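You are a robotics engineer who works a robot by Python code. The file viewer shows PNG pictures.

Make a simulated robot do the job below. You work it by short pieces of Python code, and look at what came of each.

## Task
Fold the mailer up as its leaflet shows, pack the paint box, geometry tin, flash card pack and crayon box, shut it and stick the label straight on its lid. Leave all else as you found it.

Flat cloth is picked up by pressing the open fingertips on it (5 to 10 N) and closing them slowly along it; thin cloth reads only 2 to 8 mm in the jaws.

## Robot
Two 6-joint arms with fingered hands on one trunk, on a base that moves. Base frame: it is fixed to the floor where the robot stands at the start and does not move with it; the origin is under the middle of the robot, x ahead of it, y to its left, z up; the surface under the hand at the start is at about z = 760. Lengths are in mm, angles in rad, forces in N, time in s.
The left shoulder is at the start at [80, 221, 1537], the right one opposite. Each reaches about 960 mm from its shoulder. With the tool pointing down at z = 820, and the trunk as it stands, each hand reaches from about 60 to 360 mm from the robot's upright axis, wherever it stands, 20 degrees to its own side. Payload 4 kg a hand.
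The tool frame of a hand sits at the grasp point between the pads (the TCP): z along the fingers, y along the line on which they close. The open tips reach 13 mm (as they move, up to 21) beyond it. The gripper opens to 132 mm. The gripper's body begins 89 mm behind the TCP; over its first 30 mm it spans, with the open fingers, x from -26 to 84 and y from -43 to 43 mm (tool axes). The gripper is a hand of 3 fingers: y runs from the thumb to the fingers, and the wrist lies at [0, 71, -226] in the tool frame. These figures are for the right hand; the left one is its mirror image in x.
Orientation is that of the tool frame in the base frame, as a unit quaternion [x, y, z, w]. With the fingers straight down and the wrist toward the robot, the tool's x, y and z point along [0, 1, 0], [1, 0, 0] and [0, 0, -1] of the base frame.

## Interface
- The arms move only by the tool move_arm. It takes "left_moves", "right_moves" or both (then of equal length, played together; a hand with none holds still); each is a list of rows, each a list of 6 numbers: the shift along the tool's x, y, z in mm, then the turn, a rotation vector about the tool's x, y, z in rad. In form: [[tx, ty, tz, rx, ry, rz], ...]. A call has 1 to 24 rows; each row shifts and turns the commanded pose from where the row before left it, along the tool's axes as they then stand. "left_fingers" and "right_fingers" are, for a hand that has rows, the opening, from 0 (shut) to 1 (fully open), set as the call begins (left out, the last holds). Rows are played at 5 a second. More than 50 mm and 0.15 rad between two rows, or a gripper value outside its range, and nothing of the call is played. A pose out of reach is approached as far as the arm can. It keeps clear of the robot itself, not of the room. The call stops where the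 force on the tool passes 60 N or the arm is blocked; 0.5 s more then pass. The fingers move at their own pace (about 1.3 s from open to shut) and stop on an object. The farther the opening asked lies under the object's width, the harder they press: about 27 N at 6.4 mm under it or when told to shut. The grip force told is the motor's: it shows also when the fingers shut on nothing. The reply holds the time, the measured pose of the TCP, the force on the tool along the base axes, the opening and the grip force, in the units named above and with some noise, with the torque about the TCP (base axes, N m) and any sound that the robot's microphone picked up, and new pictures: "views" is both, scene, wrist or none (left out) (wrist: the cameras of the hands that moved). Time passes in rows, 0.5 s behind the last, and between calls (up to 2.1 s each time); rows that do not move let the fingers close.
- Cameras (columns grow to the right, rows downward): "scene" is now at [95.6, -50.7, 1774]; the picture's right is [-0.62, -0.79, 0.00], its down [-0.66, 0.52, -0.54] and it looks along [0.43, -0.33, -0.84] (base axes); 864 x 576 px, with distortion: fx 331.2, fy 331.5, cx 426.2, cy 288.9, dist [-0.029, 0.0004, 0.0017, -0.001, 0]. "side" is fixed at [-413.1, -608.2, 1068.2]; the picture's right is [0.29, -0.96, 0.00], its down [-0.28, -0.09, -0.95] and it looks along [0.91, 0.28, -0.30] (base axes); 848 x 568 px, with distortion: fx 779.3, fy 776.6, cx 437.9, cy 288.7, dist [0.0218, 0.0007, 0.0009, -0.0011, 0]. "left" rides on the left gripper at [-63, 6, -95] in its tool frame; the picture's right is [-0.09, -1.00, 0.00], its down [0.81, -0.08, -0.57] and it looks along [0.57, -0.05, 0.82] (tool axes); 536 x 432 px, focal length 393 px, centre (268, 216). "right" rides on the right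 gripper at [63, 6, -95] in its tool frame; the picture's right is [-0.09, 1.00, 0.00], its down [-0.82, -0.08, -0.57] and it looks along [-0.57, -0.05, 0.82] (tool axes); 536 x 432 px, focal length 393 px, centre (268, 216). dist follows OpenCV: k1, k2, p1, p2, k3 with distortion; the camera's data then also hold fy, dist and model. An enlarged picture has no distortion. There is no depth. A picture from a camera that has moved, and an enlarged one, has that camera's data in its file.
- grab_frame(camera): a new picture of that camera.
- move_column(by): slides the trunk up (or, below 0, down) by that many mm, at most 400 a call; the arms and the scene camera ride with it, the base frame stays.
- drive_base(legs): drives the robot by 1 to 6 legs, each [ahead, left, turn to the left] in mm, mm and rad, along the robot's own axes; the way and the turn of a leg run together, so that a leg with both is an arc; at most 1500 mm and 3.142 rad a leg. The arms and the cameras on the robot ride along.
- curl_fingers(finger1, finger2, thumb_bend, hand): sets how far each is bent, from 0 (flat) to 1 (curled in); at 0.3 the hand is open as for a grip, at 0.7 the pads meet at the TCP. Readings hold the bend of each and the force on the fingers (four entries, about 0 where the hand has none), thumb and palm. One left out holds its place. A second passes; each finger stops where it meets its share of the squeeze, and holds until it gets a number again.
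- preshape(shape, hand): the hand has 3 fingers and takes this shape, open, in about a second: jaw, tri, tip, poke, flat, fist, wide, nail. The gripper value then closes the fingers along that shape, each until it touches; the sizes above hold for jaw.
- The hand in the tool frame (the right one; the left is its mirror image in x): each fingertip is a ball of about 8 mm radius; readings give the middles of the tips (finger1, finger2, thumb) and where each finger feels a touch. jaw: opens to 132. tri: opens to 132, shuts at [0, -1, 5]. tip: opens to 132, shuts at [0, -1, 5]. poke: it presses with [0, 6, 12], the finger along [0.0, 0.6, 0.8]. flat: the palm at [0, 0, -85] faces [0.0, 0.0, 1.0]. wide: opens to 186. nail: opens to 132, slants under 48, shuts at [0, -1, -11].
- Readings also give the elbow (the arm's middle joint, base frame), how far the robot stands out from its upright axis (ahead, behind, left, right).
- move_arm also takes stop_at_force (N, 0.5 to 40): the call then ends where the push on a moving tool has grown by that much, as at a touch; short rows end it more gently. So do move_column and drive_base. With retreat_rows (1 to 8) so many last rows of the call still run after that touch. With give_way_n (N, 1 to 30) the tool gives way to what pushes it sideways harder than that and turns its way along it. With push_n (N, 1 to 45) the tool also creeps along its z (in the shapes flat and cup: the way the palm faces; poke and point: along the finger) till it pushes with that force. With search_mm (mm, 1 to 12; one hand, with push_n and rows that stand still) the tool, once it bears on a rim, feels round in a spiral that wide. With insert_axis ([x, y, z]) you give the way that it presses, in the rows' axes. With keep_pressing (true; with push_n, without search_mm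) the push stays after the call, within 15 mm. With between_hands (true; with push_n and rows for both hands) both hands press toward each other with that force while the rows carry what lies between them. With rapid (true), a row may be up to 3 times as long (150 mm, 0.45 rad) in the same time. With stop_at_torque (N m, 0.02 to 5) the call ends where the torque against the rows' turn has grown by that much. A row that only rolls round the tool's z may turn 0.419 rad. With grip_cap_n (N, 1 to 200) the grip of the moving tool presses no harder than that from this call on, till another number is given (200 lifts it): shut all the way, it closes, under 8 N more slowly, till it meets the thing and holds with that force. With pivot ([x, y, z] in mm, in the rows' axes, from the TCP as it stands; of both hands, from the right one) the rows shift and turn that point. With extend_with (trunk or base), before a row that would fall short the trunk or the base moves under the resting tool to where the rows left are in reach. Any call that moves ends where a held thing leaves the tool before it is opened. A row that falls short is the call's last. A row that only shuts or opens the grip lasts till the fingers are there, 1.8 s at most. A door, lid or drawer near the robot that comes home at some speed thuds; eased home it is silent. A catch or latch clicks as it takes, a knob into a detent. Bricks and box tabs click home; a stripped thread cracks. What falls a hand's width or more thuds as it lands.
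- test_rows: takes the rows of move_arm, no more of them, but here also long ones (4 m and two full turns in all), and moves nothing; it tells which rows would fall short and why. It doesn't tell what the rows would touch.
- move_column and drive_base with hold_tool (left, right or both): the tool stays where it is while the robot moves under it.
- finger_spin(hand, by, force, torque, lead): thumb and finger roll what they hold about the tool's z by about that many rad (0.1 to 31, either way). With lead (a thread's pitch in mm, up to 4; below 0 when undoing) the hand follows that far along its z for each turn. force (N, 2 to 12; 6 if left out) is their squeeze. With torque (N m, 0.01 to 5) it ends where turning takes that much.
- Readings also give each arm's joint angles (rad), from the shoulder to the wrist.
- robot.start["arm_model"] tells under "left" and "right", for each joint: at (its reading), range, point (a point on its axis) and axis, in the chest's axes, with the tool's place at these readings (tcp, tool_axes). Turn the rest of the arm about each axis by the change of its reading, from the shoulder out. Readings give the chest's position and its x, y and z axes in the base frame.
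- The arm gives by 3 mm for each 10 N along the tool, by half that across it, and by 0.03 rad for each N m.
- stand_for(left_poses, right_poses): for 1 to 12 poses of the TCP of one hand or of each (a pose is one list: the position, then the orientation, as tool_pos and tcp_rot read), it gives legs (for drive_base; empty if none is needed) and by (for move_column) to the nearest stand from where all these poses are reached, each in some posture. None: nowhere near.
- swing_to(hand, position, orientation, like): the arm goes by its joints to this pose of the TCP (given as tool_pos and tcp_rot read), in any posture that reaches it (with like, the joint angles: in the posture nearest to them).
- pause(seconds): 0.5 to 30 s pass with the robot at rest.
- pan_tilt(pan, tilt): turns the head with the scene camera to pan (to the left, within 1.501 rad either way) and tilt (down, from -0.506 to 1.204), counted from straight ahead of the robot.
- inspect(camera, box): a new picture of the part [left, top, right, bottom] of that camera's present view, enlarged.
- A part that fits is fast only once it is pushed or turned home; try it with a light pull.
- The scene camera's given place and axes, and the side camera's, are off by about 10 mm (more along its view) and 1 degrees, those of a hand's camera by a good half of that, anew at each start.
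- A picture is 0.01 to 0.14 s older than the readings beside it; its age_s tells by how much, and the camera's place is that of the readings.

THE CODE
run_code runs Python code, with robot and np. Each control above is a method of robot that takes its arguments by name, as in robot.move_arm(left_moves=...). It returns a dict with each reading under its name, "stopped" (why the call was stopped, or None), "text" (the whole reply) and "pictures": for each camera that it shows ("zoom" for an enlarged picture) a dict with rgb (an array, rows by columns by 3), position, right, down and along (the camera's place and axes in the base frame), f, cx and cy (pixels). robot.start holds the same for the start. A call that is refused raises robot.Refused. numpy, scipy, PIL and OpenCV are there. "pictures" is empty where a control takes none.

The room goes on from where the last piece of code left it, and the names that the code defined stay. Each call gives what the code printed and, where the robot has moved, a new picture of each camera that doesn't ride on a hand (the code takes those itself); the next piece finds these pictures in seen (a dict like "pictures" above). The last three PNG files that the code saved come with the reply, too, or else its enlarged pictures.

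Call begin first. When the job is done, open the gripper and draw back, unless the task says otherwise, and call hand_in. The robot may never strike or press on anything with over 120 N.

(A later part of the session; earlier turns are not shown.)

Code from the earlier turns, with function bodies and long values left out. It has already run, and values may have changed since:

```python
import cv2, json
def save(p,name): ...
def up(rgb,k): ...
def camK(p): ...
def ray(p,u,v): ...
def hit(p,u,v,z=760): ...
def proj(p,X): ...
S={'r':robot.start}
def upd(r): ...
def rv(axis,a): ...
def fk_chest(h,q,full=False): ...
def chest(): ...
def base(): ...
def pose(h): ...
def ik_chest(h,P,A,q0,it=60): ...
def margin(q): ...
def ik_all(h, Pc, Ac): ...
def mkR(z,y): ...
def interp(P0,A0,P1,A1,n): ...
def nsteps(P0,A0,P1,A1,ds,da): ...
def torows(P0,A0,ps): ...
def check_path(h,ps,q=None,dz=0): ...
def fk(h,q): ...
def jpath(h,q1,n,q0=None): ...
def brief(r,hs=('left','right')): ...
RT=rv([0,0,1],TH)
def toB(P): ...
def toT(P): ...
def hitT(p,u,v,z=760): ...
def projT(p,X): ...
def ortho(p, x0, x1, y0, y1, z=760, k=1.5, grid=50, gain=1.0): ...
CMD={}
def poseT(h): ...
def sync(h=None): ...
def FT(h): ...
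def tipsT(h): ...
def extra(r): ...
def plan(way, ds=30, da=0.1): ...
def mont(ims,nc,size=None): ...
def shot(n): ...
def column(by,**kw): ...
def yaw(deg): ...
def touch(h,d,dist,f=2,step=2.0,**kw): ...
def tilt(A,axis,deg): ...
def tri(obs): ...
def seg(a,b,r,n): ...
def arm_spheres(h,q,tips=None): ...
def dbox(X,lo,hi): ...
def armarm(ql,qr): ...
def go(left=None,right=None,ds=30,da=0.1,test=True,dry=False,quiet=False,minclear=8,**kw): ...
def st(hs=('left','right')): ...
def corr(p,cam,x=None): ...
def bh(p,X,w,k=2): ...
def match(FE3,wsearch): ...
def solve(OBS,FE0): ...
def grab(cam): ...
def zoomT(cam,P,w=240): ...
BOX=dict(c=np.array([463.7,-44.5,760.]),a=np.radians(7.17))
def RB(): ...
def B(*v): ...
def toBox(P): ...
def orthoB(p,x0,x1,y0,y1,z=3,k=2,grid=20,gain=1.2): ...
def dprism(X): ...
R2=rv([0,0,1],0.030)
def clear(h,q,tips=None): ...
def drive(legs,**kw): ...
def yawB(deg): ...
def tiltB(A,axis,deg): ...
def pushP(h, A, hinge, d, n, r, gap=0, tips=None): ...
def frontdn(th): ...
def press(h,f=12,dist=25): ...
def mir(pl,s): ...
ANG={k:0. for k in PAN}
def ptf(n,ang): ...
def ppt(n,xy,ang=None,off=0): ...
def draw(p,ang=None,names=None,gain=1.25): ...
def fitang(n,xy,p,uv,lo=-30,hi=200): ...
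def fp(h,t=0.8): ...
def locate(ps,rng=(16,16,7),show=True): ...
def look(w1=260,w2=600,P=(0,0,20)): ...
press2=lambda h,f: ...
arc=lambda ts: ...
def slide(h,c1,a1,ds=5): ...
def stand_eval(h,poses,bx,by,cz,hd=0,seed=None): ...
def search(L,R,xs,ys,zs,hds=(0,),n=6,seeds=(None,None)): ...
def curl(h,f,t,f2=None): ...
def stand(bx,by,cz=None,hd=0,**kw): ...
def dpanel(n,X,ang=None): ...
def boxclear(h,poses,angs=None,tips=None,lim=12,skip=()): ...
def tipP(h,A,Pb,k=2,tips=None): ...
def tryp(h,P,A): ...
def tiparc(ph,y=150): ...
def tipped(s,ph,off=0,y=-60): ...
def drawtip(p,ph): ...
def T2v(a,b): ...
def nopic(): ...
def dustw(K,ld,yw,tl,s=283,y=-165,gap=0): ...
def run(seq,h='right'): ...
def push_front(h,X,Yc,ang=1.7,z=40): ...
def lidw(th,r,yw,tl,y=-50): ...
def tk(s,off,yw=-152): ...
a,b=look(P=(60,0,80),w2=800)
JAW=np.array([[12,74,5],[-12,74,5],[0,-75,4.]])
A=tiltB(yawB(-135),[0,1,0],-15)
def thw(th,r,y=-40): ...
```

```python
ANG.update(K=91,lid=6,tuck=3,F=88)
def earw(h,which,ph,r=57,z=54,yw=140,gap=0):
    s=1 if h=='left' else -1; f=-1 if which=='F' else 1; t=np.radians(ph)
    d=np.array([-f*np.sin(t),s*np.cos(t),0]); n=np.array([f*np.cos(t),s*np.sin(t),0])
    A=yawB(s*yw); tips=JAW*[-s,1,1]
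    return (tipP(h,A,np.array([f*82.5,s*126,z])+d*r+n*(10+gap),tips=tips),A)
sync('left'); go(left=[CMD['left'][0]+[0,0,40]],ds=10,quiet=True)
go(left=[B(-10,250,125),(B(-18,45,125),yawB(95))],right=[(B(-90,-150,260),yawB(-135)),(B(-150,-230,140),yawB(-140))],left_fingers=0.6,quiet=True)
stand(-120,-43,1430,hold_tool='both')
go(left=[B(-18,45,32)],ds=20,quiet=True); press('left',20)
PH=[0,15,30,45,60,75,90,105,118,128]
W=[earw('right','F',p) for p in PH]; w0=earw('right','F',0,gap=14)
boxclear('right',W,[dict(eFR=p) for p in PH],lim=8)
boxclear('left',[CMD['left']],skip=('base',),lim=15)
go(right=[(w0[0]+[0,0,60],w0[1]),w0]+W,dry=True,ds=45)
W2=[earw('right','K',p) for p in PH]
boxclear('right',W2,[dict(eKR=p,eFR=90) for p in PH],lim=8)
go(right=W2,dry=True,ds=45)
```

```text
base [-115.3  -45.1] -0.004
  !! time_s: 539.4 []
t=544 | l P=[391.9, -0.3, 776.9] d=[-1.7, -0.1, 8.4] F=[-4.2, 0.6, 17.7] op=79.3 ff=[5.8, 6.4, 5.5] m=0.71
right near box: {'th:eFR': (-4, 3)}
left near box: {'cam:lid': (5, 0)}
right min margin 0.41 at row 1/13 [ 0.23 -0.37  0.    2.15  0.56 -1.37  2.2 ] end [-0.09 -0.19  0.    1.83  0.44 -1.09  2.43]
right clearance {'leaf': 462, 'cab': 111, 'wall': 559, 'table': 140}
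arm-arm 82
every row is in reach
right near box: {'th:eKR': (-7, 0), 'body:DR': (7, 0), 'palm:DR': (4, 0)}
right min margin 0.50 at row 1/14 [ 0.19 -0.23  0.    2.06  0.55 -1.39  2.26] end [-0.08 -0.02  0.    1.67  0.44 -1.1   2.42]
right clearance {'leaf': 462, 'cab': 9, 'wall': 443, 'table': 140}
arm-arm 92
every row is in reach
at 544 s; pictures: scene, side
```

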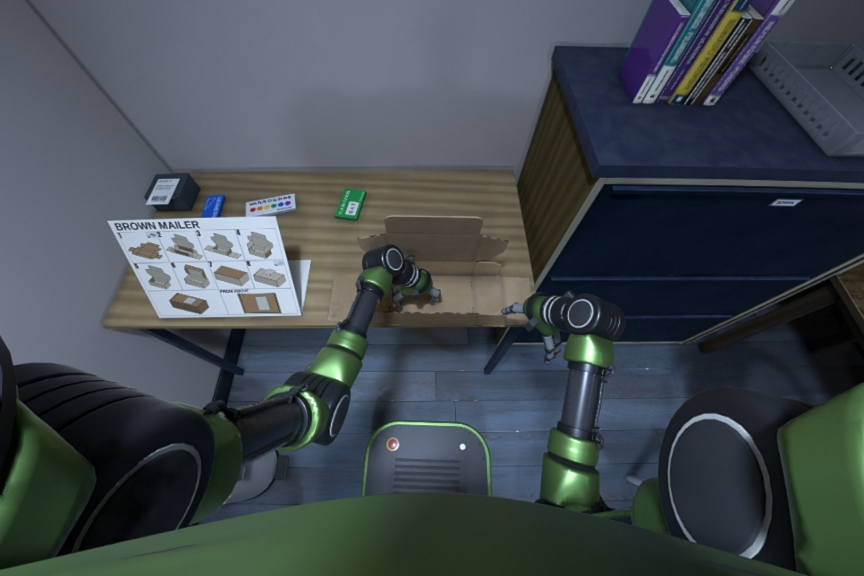

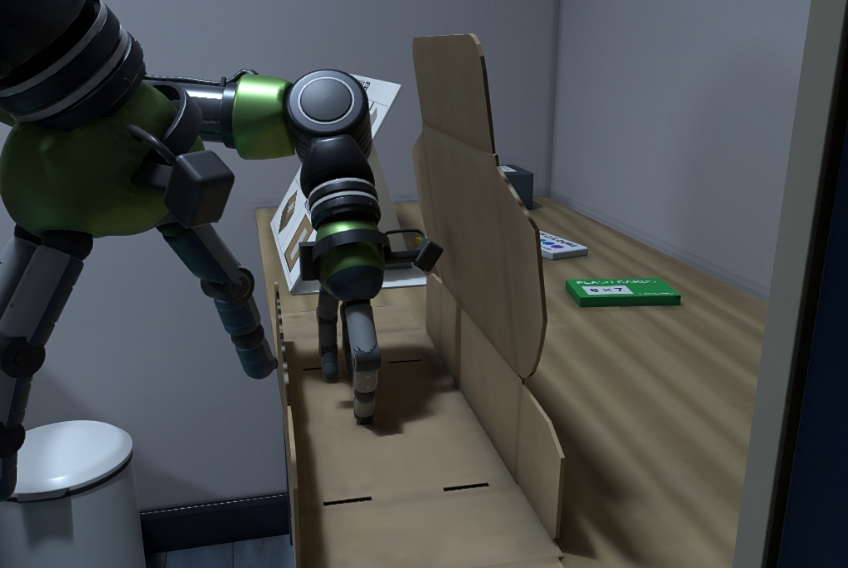

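```python
go(right=[(w0[0]+[0,0,60],w0[1]),w0],ds=15,quiet=True)
go(right=W[:5],ds=7,quiet=True); print(fp('right',0.5))
go(right=W[5:],ds=7,quiet=True); print(fp('right',1))
i1=zoomT('scene',B(-40,-120,40),150)
go(right=[earw('right','F',p) for p in (110,90,70)],ds=10,quiet=True); print(fp('right',0.5))
go(right=[CMD['right'][0]+RB()@[0,-50,70]],ds=15,quiet=True)
i2=zoomT('scene',B(-40,-120,40),150); i3=zoomT('side',B(-20,-120,40),400)
save(mont([draw(i1,dict(eFR=128),['eFR','base']),draw(i2,dict(eFR=90),['eFR','base']),draw(i3,dict(eFR=90),['eFR','base'])],3,(540,360)),'a.png')
```

```text
F=[-5.1, -7.0, 2.6] ff=[0.0, 0.0, 8.1]
F=[-3.0, -1.8, 1.0] ff=[0.1, 0.0, 3.3]
F=[-0.0, 0.6, 0.4] ff=[0.0, 0.1, 0.1]
at 560 s; pictures: scene, side, a.png
```

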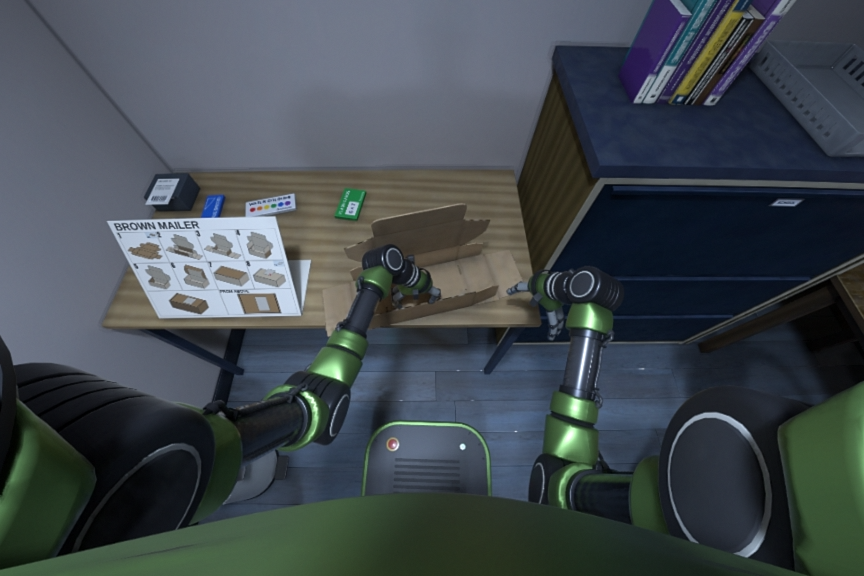

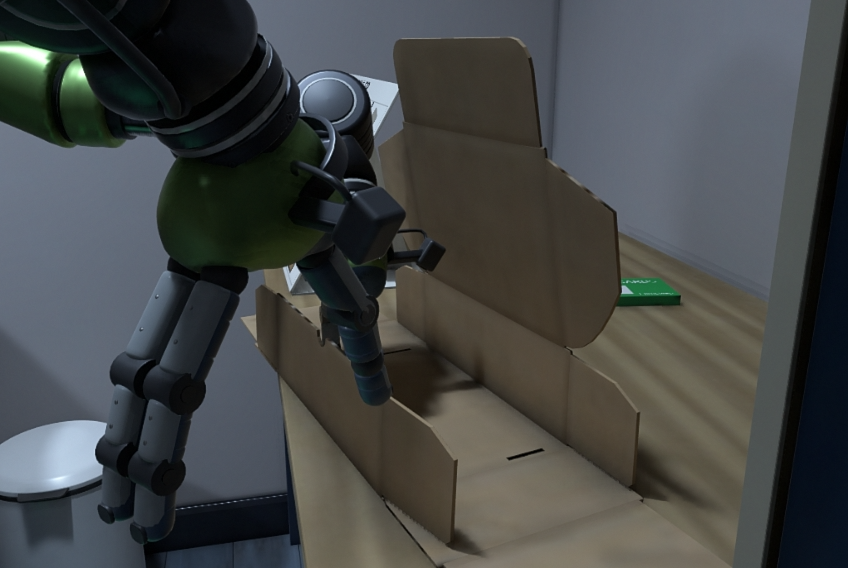

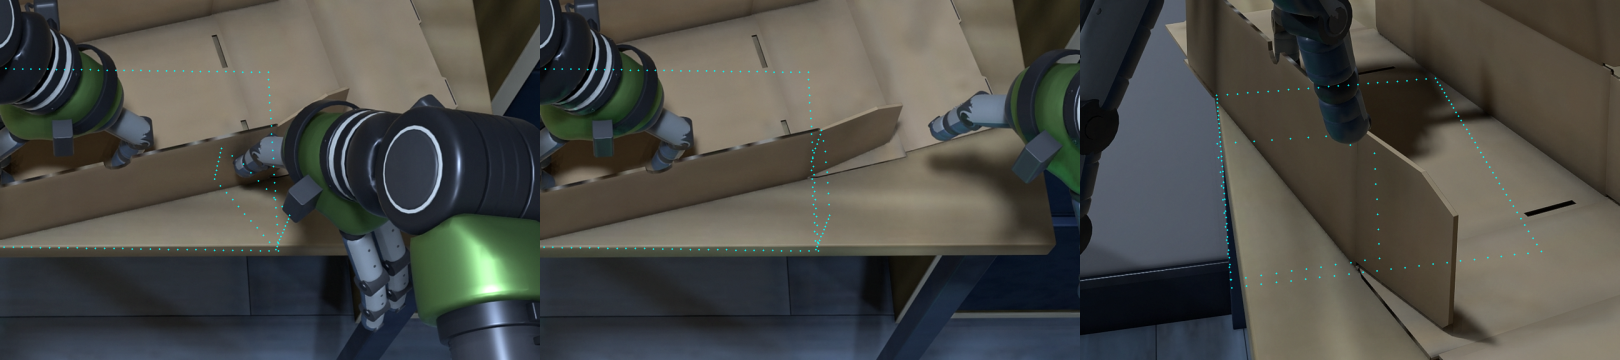

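```python
piv=B(-18,70,0); R=rv([0,0,1],np.radians(14)); BOX['c']=piv+R@(BOX['c']-piv); BOX['a']+=np.radians(14)
go(right=[([260,-270,900],yaw(-125))],quiet=True)
sync('left'); go(left=[CMD['left'][0]+[0,0,14]],ds=5,quiet=True)
a,b=look(w2=700); locate([a,b],(20,20,6))
print(toBox(tipsT('left')).round())
ANG.update(eFR=12)
save(mont([draw(a),draw(b)],2,(750,500)),'a.png')
```

```text
!! time_s: 561.9 []
box moved [16.3 11.4  1.1] score 0.261 now [440.1 -22.1] 15.6
[[-20.  78.  15.]
 [-43.  82.  16.]
 [-49. -13.  17.]]
at 562 s; pictures: scene, side, a.png
```

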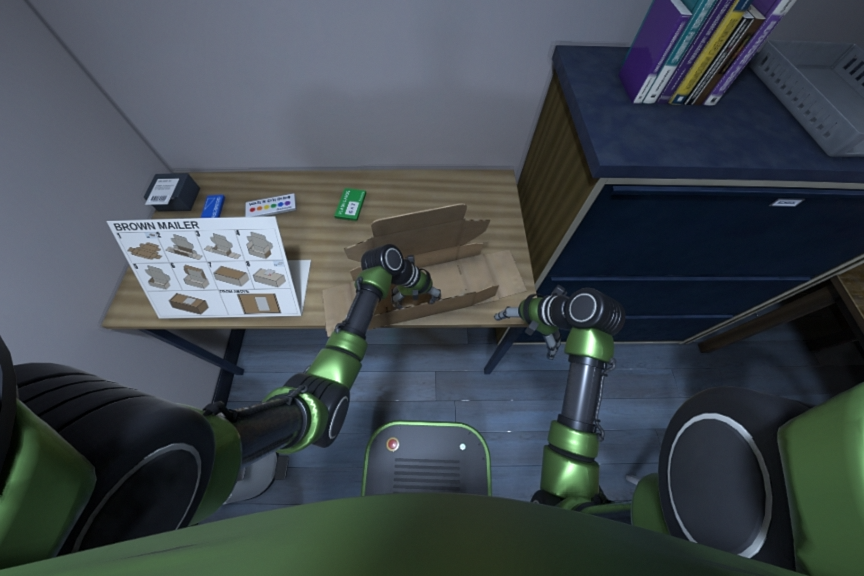

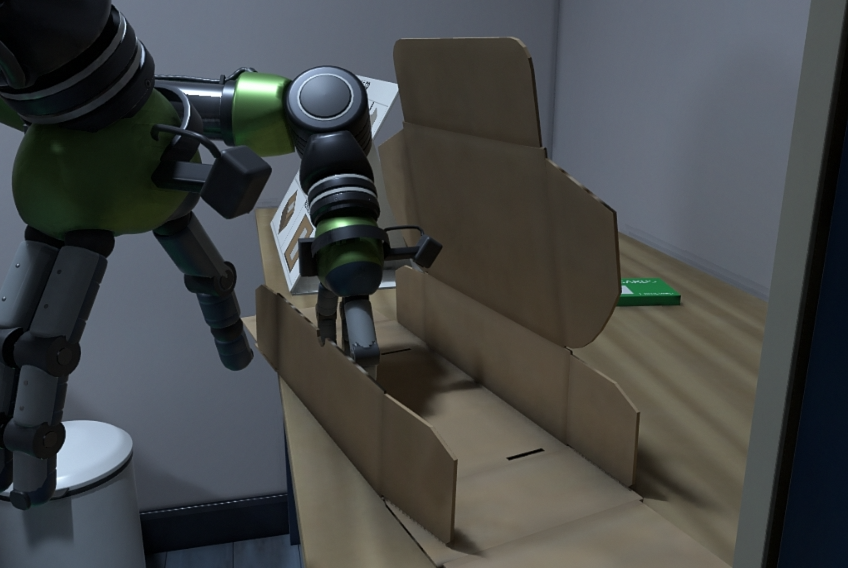

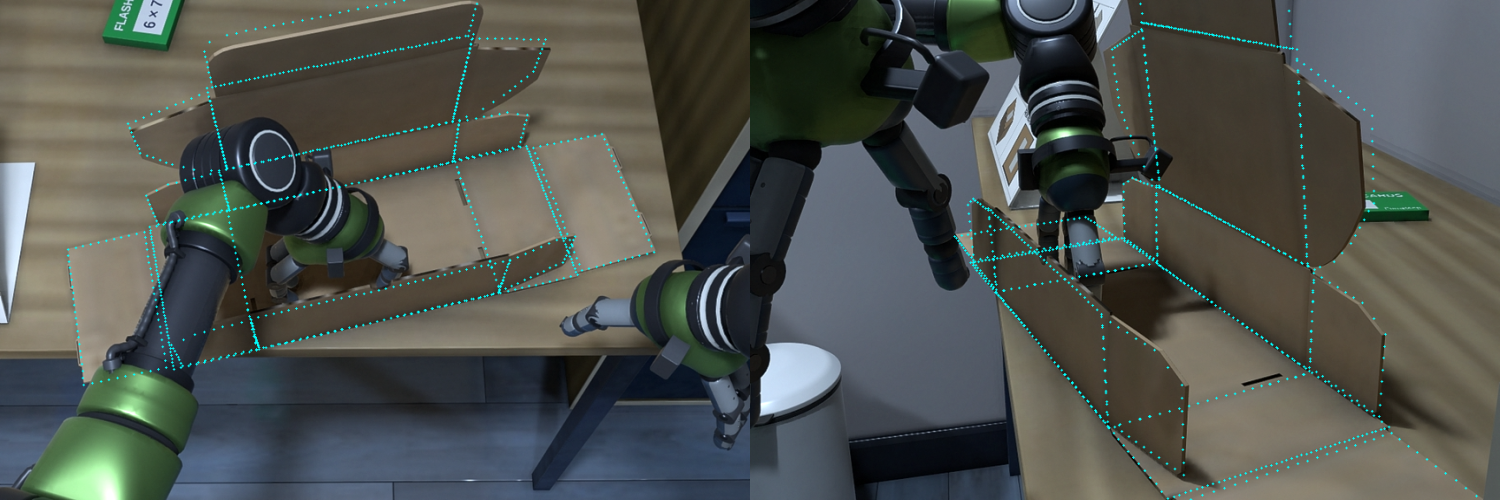

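```python
ANG.update(F=96,lid=9)
A=yawB(90-4.6)
go(left=[(B(-35,0,26),A)],left_fingers=1,ds=10,quiet=True); upd(robot.pause(seconds=0.5))
go(left=[B(-58,0,26)],ds=5,quiet=True)
P=B(-58,0,26); c1=np.array([385,-22,760.]); R=rv([0,0,1],np.radians(1.7)-BOX['a'])
go(left=[(c1+R@(P-BOX['c']),R@A)],ds=5,da=0.02,quiet=True)
BOX['c']=c1; BOX['a']=np.radians(1.7)
go(left=[(B(-20,30,32),yawB(95))],left_fingers=0.8,ds=10,quiet=True)
a,b=look(w2=700); locate([a,b],(20,20,6))
go(left=[(B(-18,42,30),yawB(95))],ds=10,quiet=True)
press('left',28)
save(mont([draw(a),draw(b)],2,(750,500)),'a.png')
```

```text
box moved [ 6.  -1.8  1.4] score 0.419 now [391.1 -23.6] 3.1
  !! time_s: 573.4 []
t=580 | l P=[371.0, 15.2, 776.1] d=[-0.9, -2.5, 12.2] F=[-4.0, 2.0, 28.5] op=105.0 ff=[2.6, 11.2, 14.6] m=0.72
at 580 s; pictures: scene, side, a.png
```

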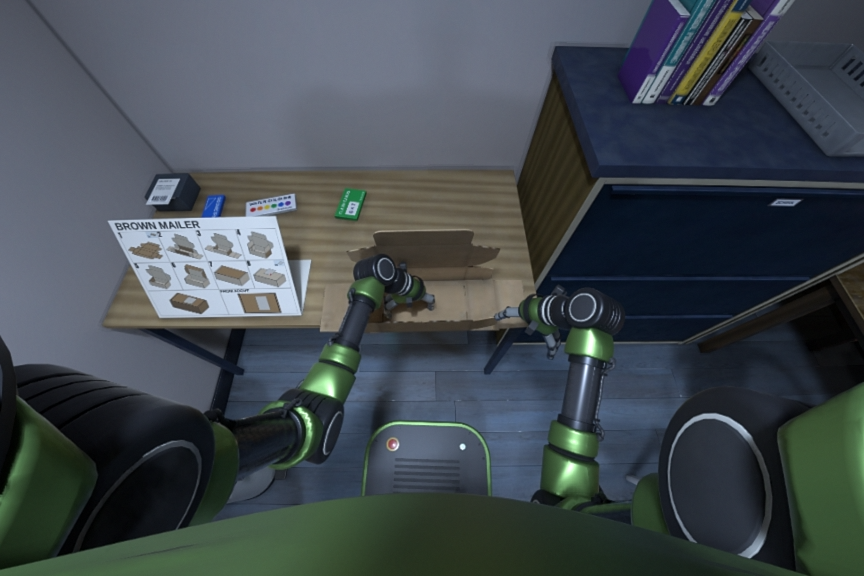

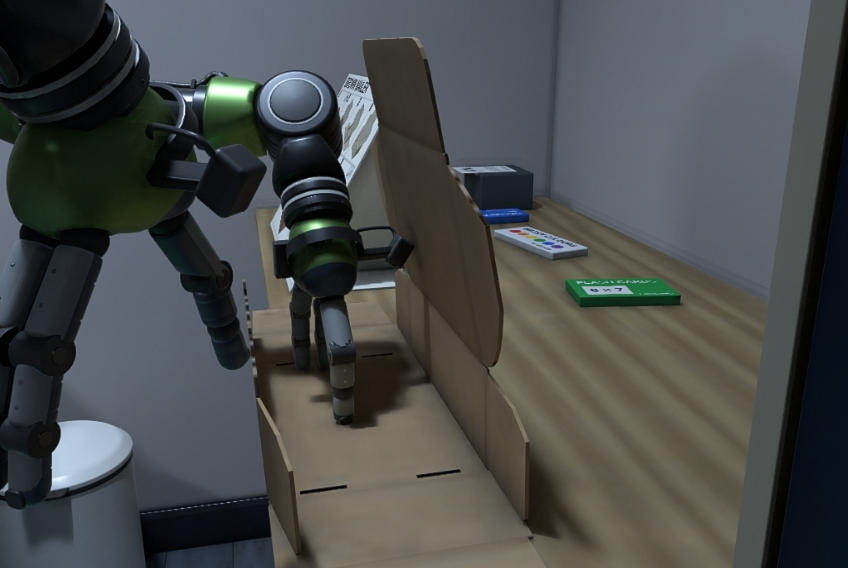

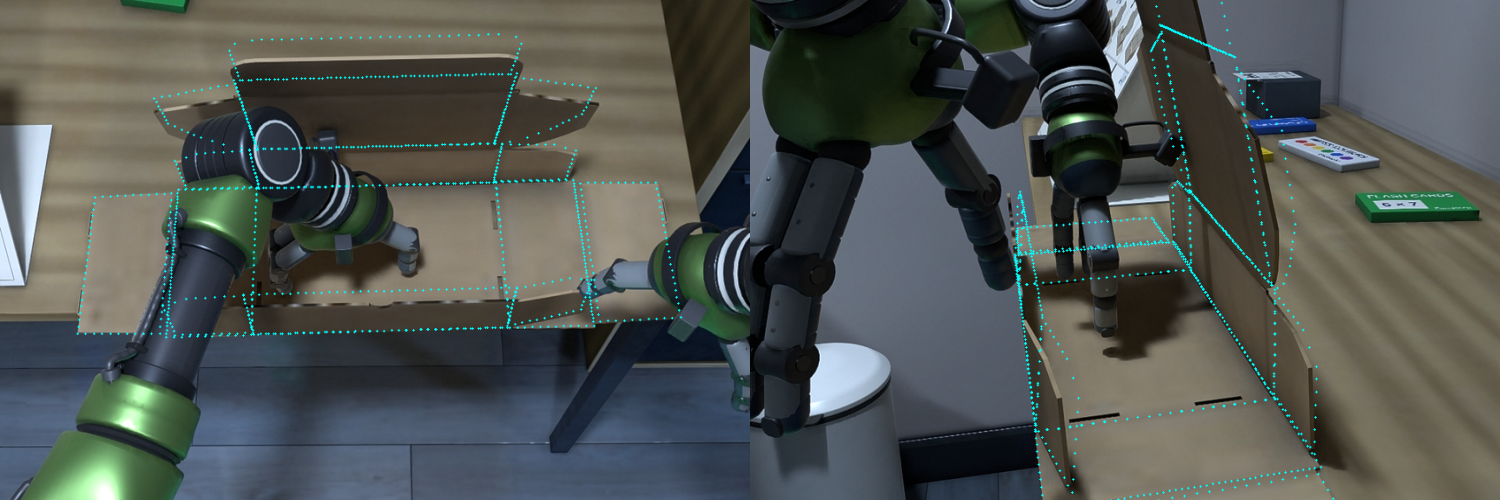

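```python
ANG.update(F=90,K=93,lid=12,eFR=12)
a,b=look(w2=700); locate([a,b],(8,6,3))
def earfold(h,which,PH,lim=3.2,**kw):
    for i,p in enumerate(PH):
        k=dict(kw); 
        if callable(k.get('yw')): k['yw']=k['yw'](p)
        go(**{h:[earw(h,which,p,**k)]},ds=5,quiet=True,test=(i==0)); f=S['r'][h+'_finger forces'][4]
        print((p,f),end=' ')
        if f>lim: print('ABORT'); return False
    print(); return True
kw=dict(r=63,z=17,yw=125)
W=[earw('right','F',p,**kw) for p in PH]; w0=earw('right','F',8,gap=14,**kw)
boxclear('right',W,[dict(eFR=p) for p in PH],lim=6)
go(right=[(w0[0]+[0,0,100],w0[1]),w0],ds=15,quiet=True)
ok=earfold('right','F',[12,20,28,36,45,60,75,90,105,118,128],**kw)
i1=zoomT('scene',B(-40,-120,40),150)
if ok:
    go(right=[earw('right','F',p,**kw) for p in (110,90,70)],ds=10,quiet=True); print(fp('right',0.5))
    go(right=[CMD['right'][0]+RB()@[0,-50,100]],ds=15,quiet=True)
i2=zoomT('scene',B(-40,-120,40),150); i3=zoomT('side',B(-20,-120,40),400)
save(mont([draw(i1,dict(eFR=128),['eFR','base']),draw(i2,dict(eFR=90),['eFR','base']),draw(i3,dict(eFR=90),['eFR','base'])],3,(540,360)),'a.png')
```

```text
box moved [ 0.3 -0.1 -0.1] score 0.392 now [391.3 -23.7] 3.0
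right near box: {'th:eFR': (-2, 7), 'th:SR': (4, 1), 'th:base': (4, 7)}
(12, 0.4) (20, 0.9) (28, 0.8) (36, 1.1) (45, 0.8) (60, 1.0) (75, 0.7) (90, 0.8) (105, 0.8) (118, 0.8) (128, 0.9) 
F=[-0.1, -0.6, -0.1] ff=[0.0, 0.0, 0.0]
at 601 s; pictures: scene, side, a.png
```

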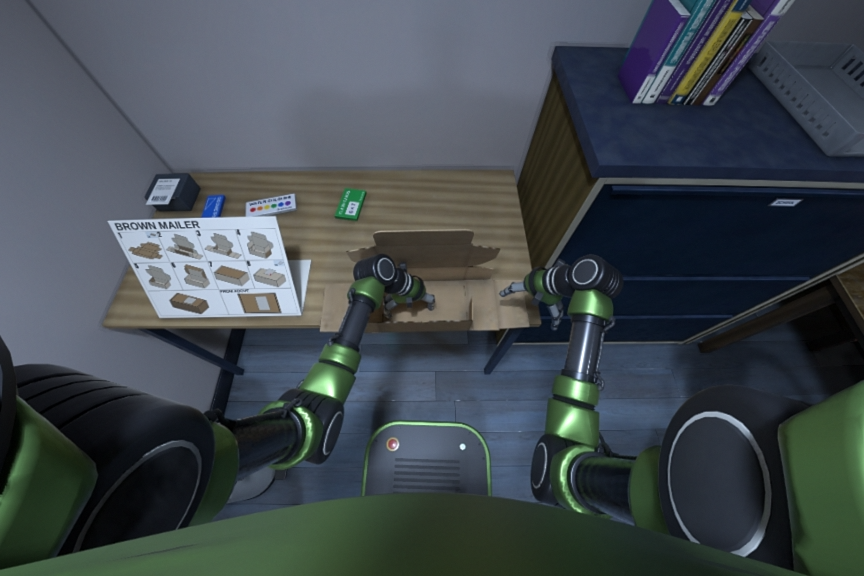

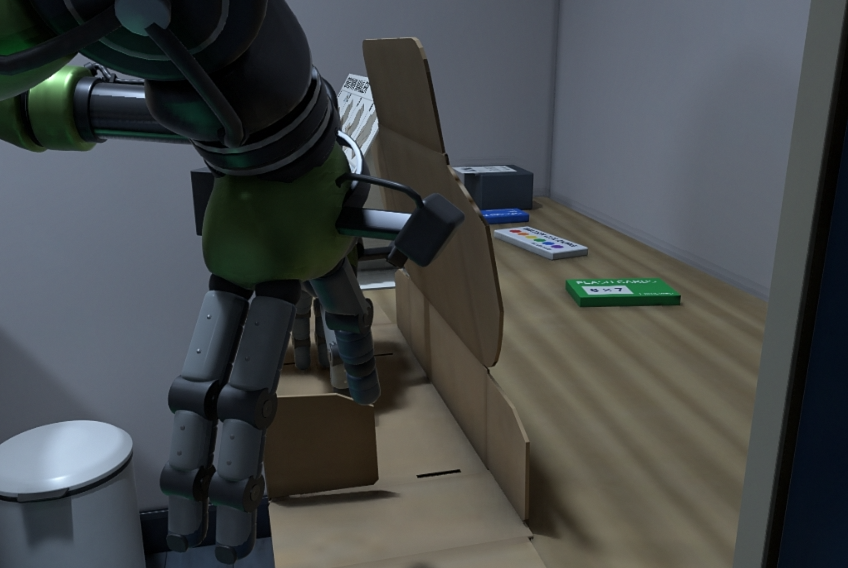

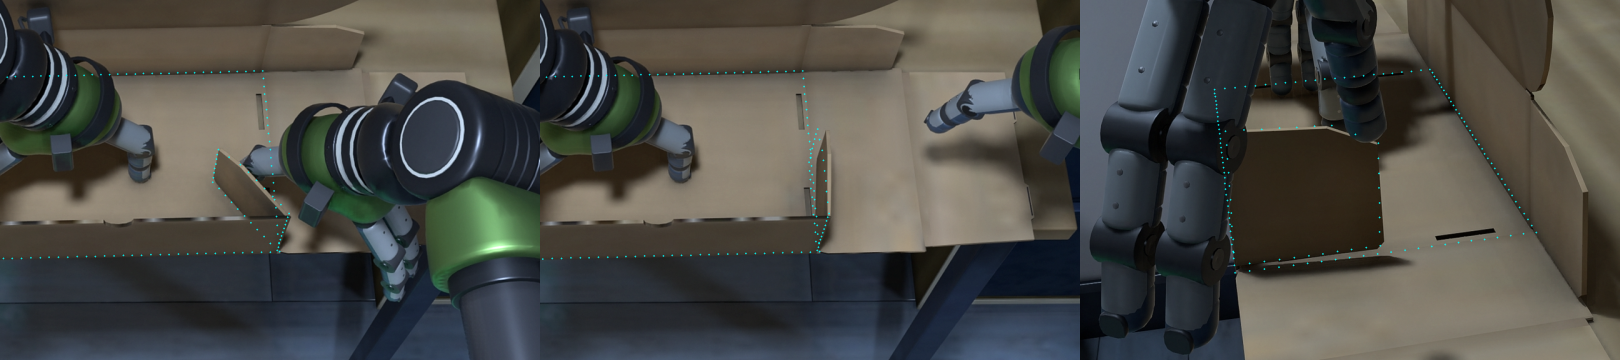

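```python
go(right=[(earw('right','F',70,**kw)[0]+[0,0,90],None),earw('right','F',70,**kw)],ds=15,quiet=True)
go(right=[earw('right','F',p,**kw) for p in (85,100,115,128,137)],ds=7,quiet=True); print(fp('right',0.6))
go(right=[earw('right','F',p,**kw) for p in (120,100,78)],ds=10,quiet=True)
go(right=[CMD['right'][0]+RB()@[0,-50,100]],ds=15,quiet=True)
ANG['eFR']=93
sync('left'); go(left=[CMD['left'][0]+[0,0,14]],ds=5,quiet=True); go(left=[(B(-1,42,28),yawB(92))],ds=4,quiet=True); print(fp('left'))
press('left',28)
curl('right',0.1,0.45); TB=np.array(S['r']['right_fingertips'])
def earw(h,which,ph,r=57,z=54,yw=140,gap=0,roll=0,tips=None):
    s=1 if h=='left' else -1; f=-1 if which=='F' else 1; t=np.radians(ph)
    d=np.array([-f*np.sin(t),s*np.cos(t),0]); n=np.array([f*np.cos(t),s*np.sin(t),0])
    if callable(yw): yw=yw(ph)
    A=tiltB(yawB(s*yw),[1,0,0],-s*roll); tips=JAW*[-s,1,1] if tips is None else tips
    return (tipP(h,A,np.array([f*82.5,s*126,z])+d*r+n*(10+gap),tips=tips),A)
kb=dict(r=62,z=22,yw=lambda p:130+12*p/137,roll=4,tips=TB)
PH=[0,15,30,45,60,75,90,105,120,137]
ANG.update(K=89,lid=7)
W=[earw('right','K',p,**kb) for p in PH]; w0=earw('right','K',0,gap=10,**kb)
pre=[(B(10,-275,60),w0[1]),(w0[0]+RB()@[0,-34,8],w0[1]),w0]
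boxclear('right',pre+W,[dict(eKR=0)]*3+[dict(eKR=p) for p in PH],lim=8)
go(right=pre+W,dry=True,ds=45)
a,b=look(w2=700); locate([a,b],(8,6,3))
save(draw(grab('side'),names=['base','F','K','lid','tuck','DR','eKR','eFR']),'a.png')
```

```text
F=[-0.2, -1.3, -0.3] ff=[0.0, 0.1, 1.0]
  !! time_s: 613.2 []
F=[-0.5, -0.3, -0.7] ff=[0.0, 0.0, 0.0]
  !! time_s: 618.3 []
t=625 | l P=[389.8, 17.9, 776.5] d=[0.4, -1.0, 12.2] F=[-5.8, 0.7, 28.5] op=108.6 ff=[7.8, 9.2, 12.0] m=0.68
right tips [[11.6, 93.8, -6.5], [-12.2, 94.4, -5.9], [-0.6, -49.6, 4.0]]
right near box: {'th:eKR': (-9, 3), 'body:DR': (2, 2), 'palm:DR': (3, 3)}
right min margin 0.50 at row 1/16 [ 0.24 -0.01  0.    1.77  0.67 -1.51  1.97] end [-0.16  0.02  0.    1.51  0.5  -0.95  2.43]
right clearance {'leaf': 429, 'cab': -8, 'wall': 415, 'table': 102}
arm-arm 57
every row is in reach
box moved [ 6.9  1.9 -1.8] score 0.381 now [398.1 -21.5] 1.2
at 627 s; pictures: scene, side, a.png
```

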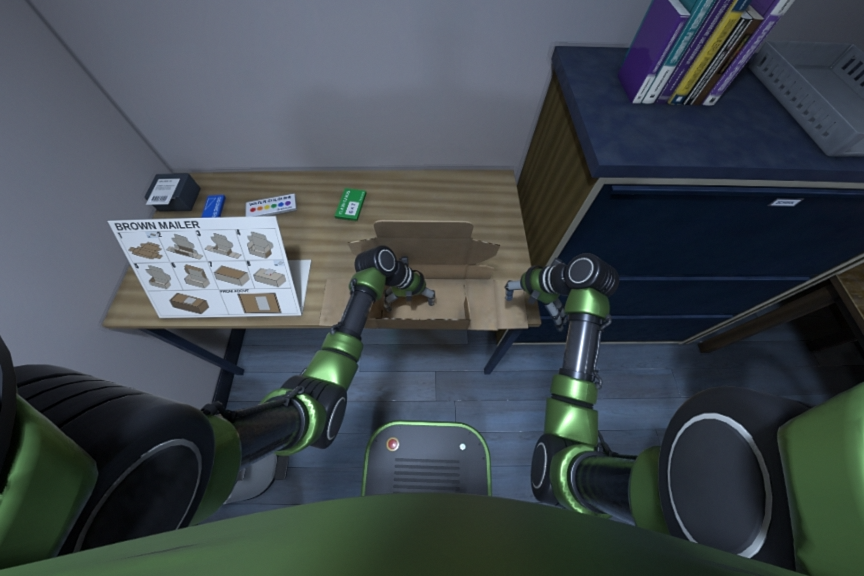

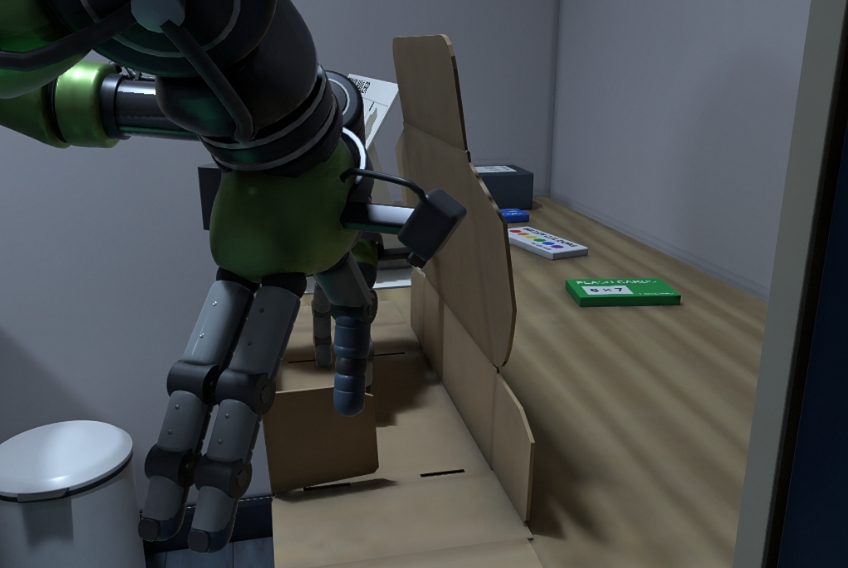

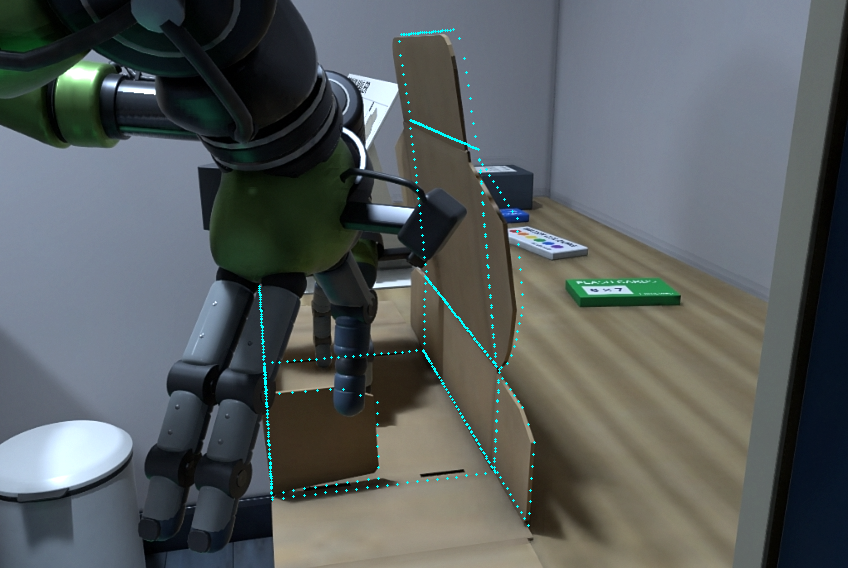

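```python
NAMES=['up']*6+['elb']*3+['fore']*6+['wrist']*4+['body','palm','palm','cam','plate']+['f1']*5+['f2']*5+['th']*5
def cabd(h,P,A,tips=None):
    q,e=check_path(h,[(RT@p,RT@a) for p,a in interp(*CMD[h],P,A,4)])[-1]; sp=arm_spheres(h,q,tips); d=dbox(sp[:,:3]@R2,[470,-1500,0],[1100,-374,1180])-sp[:,3]
    o={}
    for n,x in zip(NAMES,d): o[n]=min(o.get(n,999),round(x))
    return {k:v for k,v in o.items() if v<30},round(margin(q),2)
for yw in (130,140,150):
    for roll in (0,4):
        A=tiltB(yawB(-yw),[1,0,0],roll); print(yw,roll,cabd('right',tipP('right',A,(98,-215,25)),A),cabd('right',tipP('right',A,(98,-188,22)),A))
sc=grab('scene'); z=corr(robot.inspect(camera='scene',box=[490,150,700,350])['pictures']['zoom'],'scene')
im=z['rgb'].copy()
for zz in (760,1180):
    for X in np.arange(470,960,20):
        u=projT(z,np.array([X,-374,zz])@R2.T)[0]; cv2.circle(im,(int(u[0]),int(u[1])),2,(255,0,0),-1)
for zz in np.arange(400,1180,20):
    u=projT(z,np.array([470,-374,zz])@R2.T)[0]; cv2.circle(im,(int(u[0]),int(u[1])),2,(255,0,0),-1)
save(np.clip(im*1.5,0,255).astype(np.uint8),'a.png')
```

```text
130 0 ({'fore': 16, 'wrist': 8, 'cam': 18}, np.float64(0.84)) ({'wrist': 25}, np.float64(0.88))
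130 4 ({'fore': 9, 'wrist': 1, 'cam': 11}, np.float64(0.82)) ({'fore': 22, 'wrist': 14}, np.float64(0.86))
140 0 ({'wrist': 28, 'cam': 16}, np.float64(0.85)) ({}, np.float64(0.8))
140 4 ({'fore': 29, 'wrist': 21, 'cam': 9}, np.float64(0.9)) ({}, np.float64(0.85))
150 0 ({'cam': 18}, np.float64(0.63)) ({}, np.float64(0.57))
150 4 ({'cam': 10}, np.float64(0.68)) ({}, np.float64(0.62))
at 627 s; pictures: a.png
```

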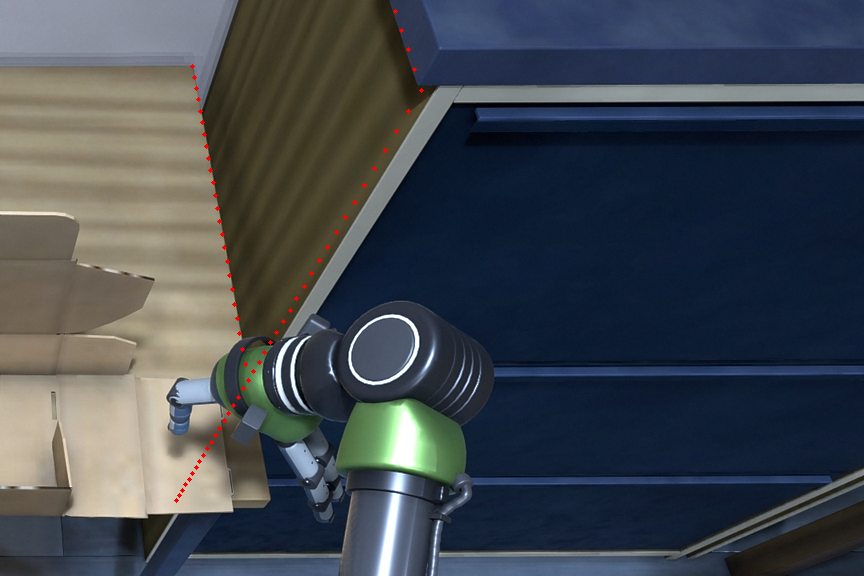

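```python
kb=dict(r=62,z=22,yw=lambda p:134+8*p/137,roll=3,tips=TB)
W=[earw('right','K',p,**kb) for p in PH]; w0=earw('right','K',0,gap=7,**kb); A=w0[1]
pre=[(tipP('right',A,(45,-216,50)),A),(tipP('right',A,(70,-216,25)),A),(tipP('right',A,(99,-216,24)),A),w0]
ANG['lid']=9
boxclear('right',pre+W,[dict(eKR=0)]*4+[dict(eKR=p) for p in PH],lim=6)
go(right=pre,ds=10,quiet=True); print(fp('right',0.5))
ok=earfold('right','K',[5,12,20,28,36,45,60,75,90,105,120,130,137],**kb)
if ok:
    go(right=[earw('right','K',p,**kb) for p in (120,100,78)],ds=10,quiet=True); print(fp('right',0.5))
    go(right=[CMD['right'][0]+RB()@[-20,-50,10],CMD['right'][0]+RB()@[-50,-70,100]],ds=15,quiet=True)
i2=zoomT('scene',B(0,-120,40),150); i3=zoomT('side',B(0,-120,40),400)
ANG['eKR']=93
save(mont([draw(i2,None,['eFR','eKR','base']),draw(i3,None,['eFR','eKR','base'])],2,(660,440)),'a.png')
```

```text
right near box: {'th:eKR': (-9, 4), 'body:DR': (-3, 3), 'palm:DR': (0, 4)}
F=[0.5, -0.1, -0.2] ff=[0.1, 0.1, 0.1]
(5, 0.3) (12, 0.6) (20, 1.0) (28, 1.2) (36, 1.2) (45, 1.2) (60, 1.2) (75, 1.2) (90, 1.1) (105, 1.1) (120, 1.1) (130, 1.3) (137, 2.0) 
F=[-1.4, -0.4, -0.3] ff=[0.1, 0.1, 0.1]
at 654 s; pictures: scene, side, a.png
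```

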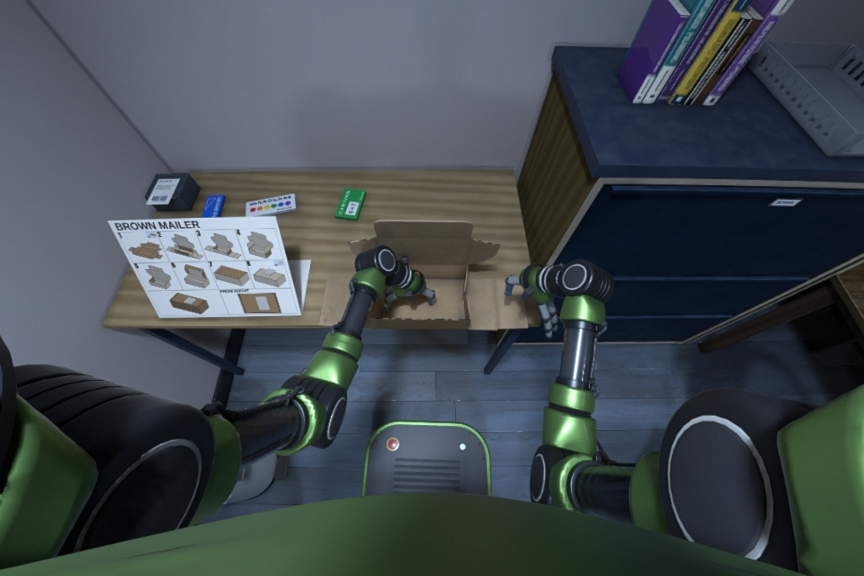

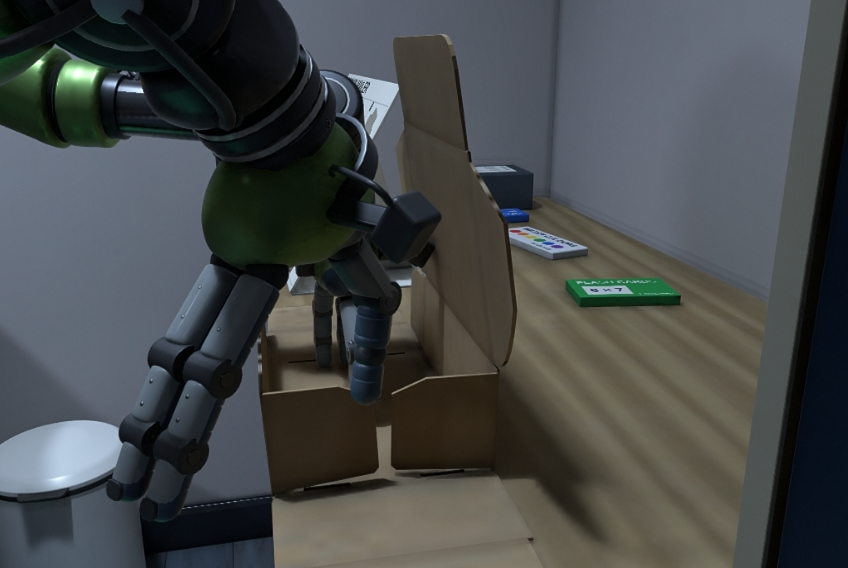

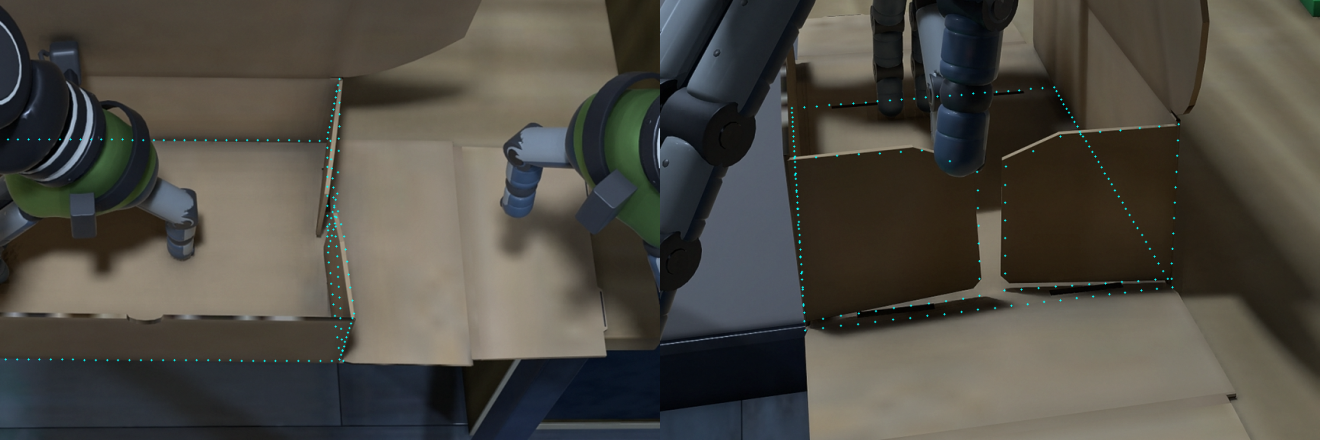

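```python
ANG.update(eFR=98,eKR=98)
upd(robot.preshape(shape='jaw',hand='right'))
AE=tiltB(tiltB(yawB(-90),[0,1,0],-32),[0,0,1],-4)
PE=B(34,-122,50); zax=AE[:,2]
T3=np.array([[12,28,5],[-12,28,5],[0,-29,4.]])
boxclear('right',[(PE-zax*d,AE) for d in (100,70,40,0)],tips=T3,lim=10)
go(right=[(PE-zax*100+RB()@[0,-40,10],AE),PE-zax*80],right_fingers=0.3,quiet=True)
go(right=[PE],ds=10,quiet=True); print(fp('right',0.5))
go(right=[None],right_fingers=0,grip_cap_n=20,quiet=True); upd(robot.pause(seconds=1)); st(['right']); print(S['r']['right_grip_force'],S['r']['right_fingertips'])
sync('left'); go(left=[CMD['left'][0]+[0,0,14],CMD['left'][0]+RB()@[-25,0,22]],ds=6,quiet=True)
AT=tiltB(yawB(130),[0,1,0],-15); JL=JAW*[-1,1,1]
def lidback(ld,y=-35,s=372,gap=0):
    a=dict(ANG); a.update(K=89,lid=ld,tuck=0)
    return (tipP('left',AT,ppt('tuck',(s,y),a,off=10+gap),tips=JL),AT)
LD=[20,5,-10,-25,-40,-52]
Wl=[(B(-50,50,130),yawB(110)),(B(-70,60,270),AT)]+[lidback(l) for l in LD]
boxclear('left',Wl,[dict(lid=12)]*2+[dict(lid=min(l,12),tuck=0) for l in LD],tips=JL,lim=8)
go(left=Wl,dry=True,ds=45)
save(zoomT('side',B(20,-120,60),400),'a.png')
```

```text
right near box: {}
F=[0.9, -0.3, -0.2] ff=[0.0, 0.1, 0.0]
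t=665 | r P=[438.2, -145.2, 810.5] d=[3.6, -2.4, 0.5] F=[0.6, 1.4, -0.4] op=0.2 ff=[8.9, 10.6, 19.9] m=0.98
20.5 [[11.6, 8.3, 5.5], [-11.8, 8.3, 4.7], [-0.2, -5.0, 3.9]]
left near box: {'th:tuck': (-2, 5)}
left min margin 0.18 at row 8/19 [-0.32 -0.15  0.    2.39  0.27 -1.39  2.61] end [-0.22  0.46  0.    1.4   0.39 -1.07  2.39]
left clearance {'leaf': 221, 'cab': 303, 'wall': 310, 'table': 150}
arm-arm 54
every row is in reach
at 667 s; pictures: scene, side, a.png
```

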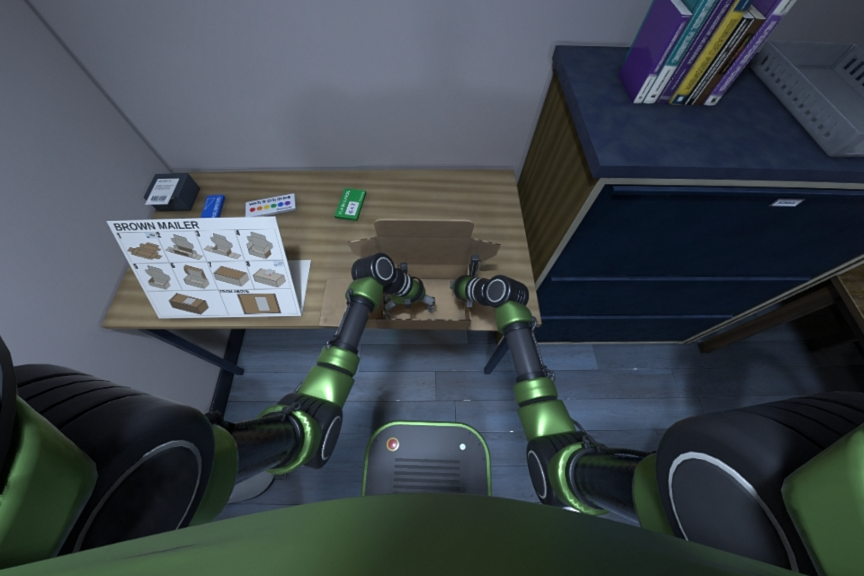

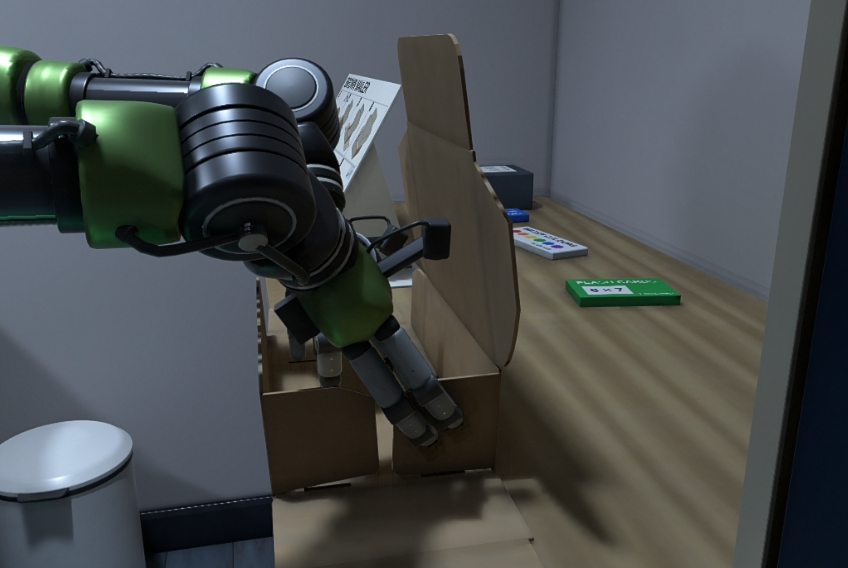

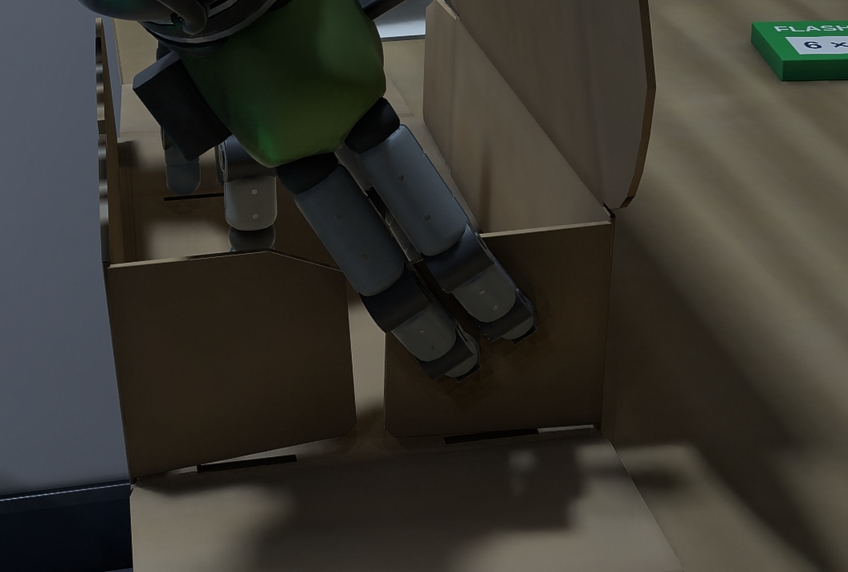

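```python
go(left=Wl[:2],quiet=True); go(left=[Wl[2]],left_fingers=1,ds=15,quiet=True)
for l in (8,-5,-15,-25,-35,-44,-52):
    go(left=[lidback(l)],ds=8,quiet=True,test=False); f=S['r']['left_finger forces'][4]; print(l,f,FT('right').round(1),end='; ')
    if f>3: print('ABORT'); break
i1=grab('side')
go(left=[lidback(x) for x in np.linspace(l,10,5)[1:]],ds=14,quiet=True)
upd(robot.pause(seconds=1)); i2=grab('side')
save(mont([draw(i1,dict(K=89,lid=l,tuck=0),['K','lid','tuck']),draw(i2,dict(K=89,lid=-12,tuck=0),['K','lid','tuck'])],2,(700,469)),'a.png')
```

```text
8 0.1 [0.2 0.1 0.2]; -5 0.8 [1.  0.2 2.7]; -15 1.0 [1.8 0.7 2.4]; -25 1.2 [ 3.3 -0.8  3.5]; -35 1.6 [3.3 0.7 3.9]; -44 1.4 [ 2.7 -0.3  4.2]; -52 1.4 [ 2.2 -0.5  4.4];
at 687 s; pictures: scene, side, a.png
```

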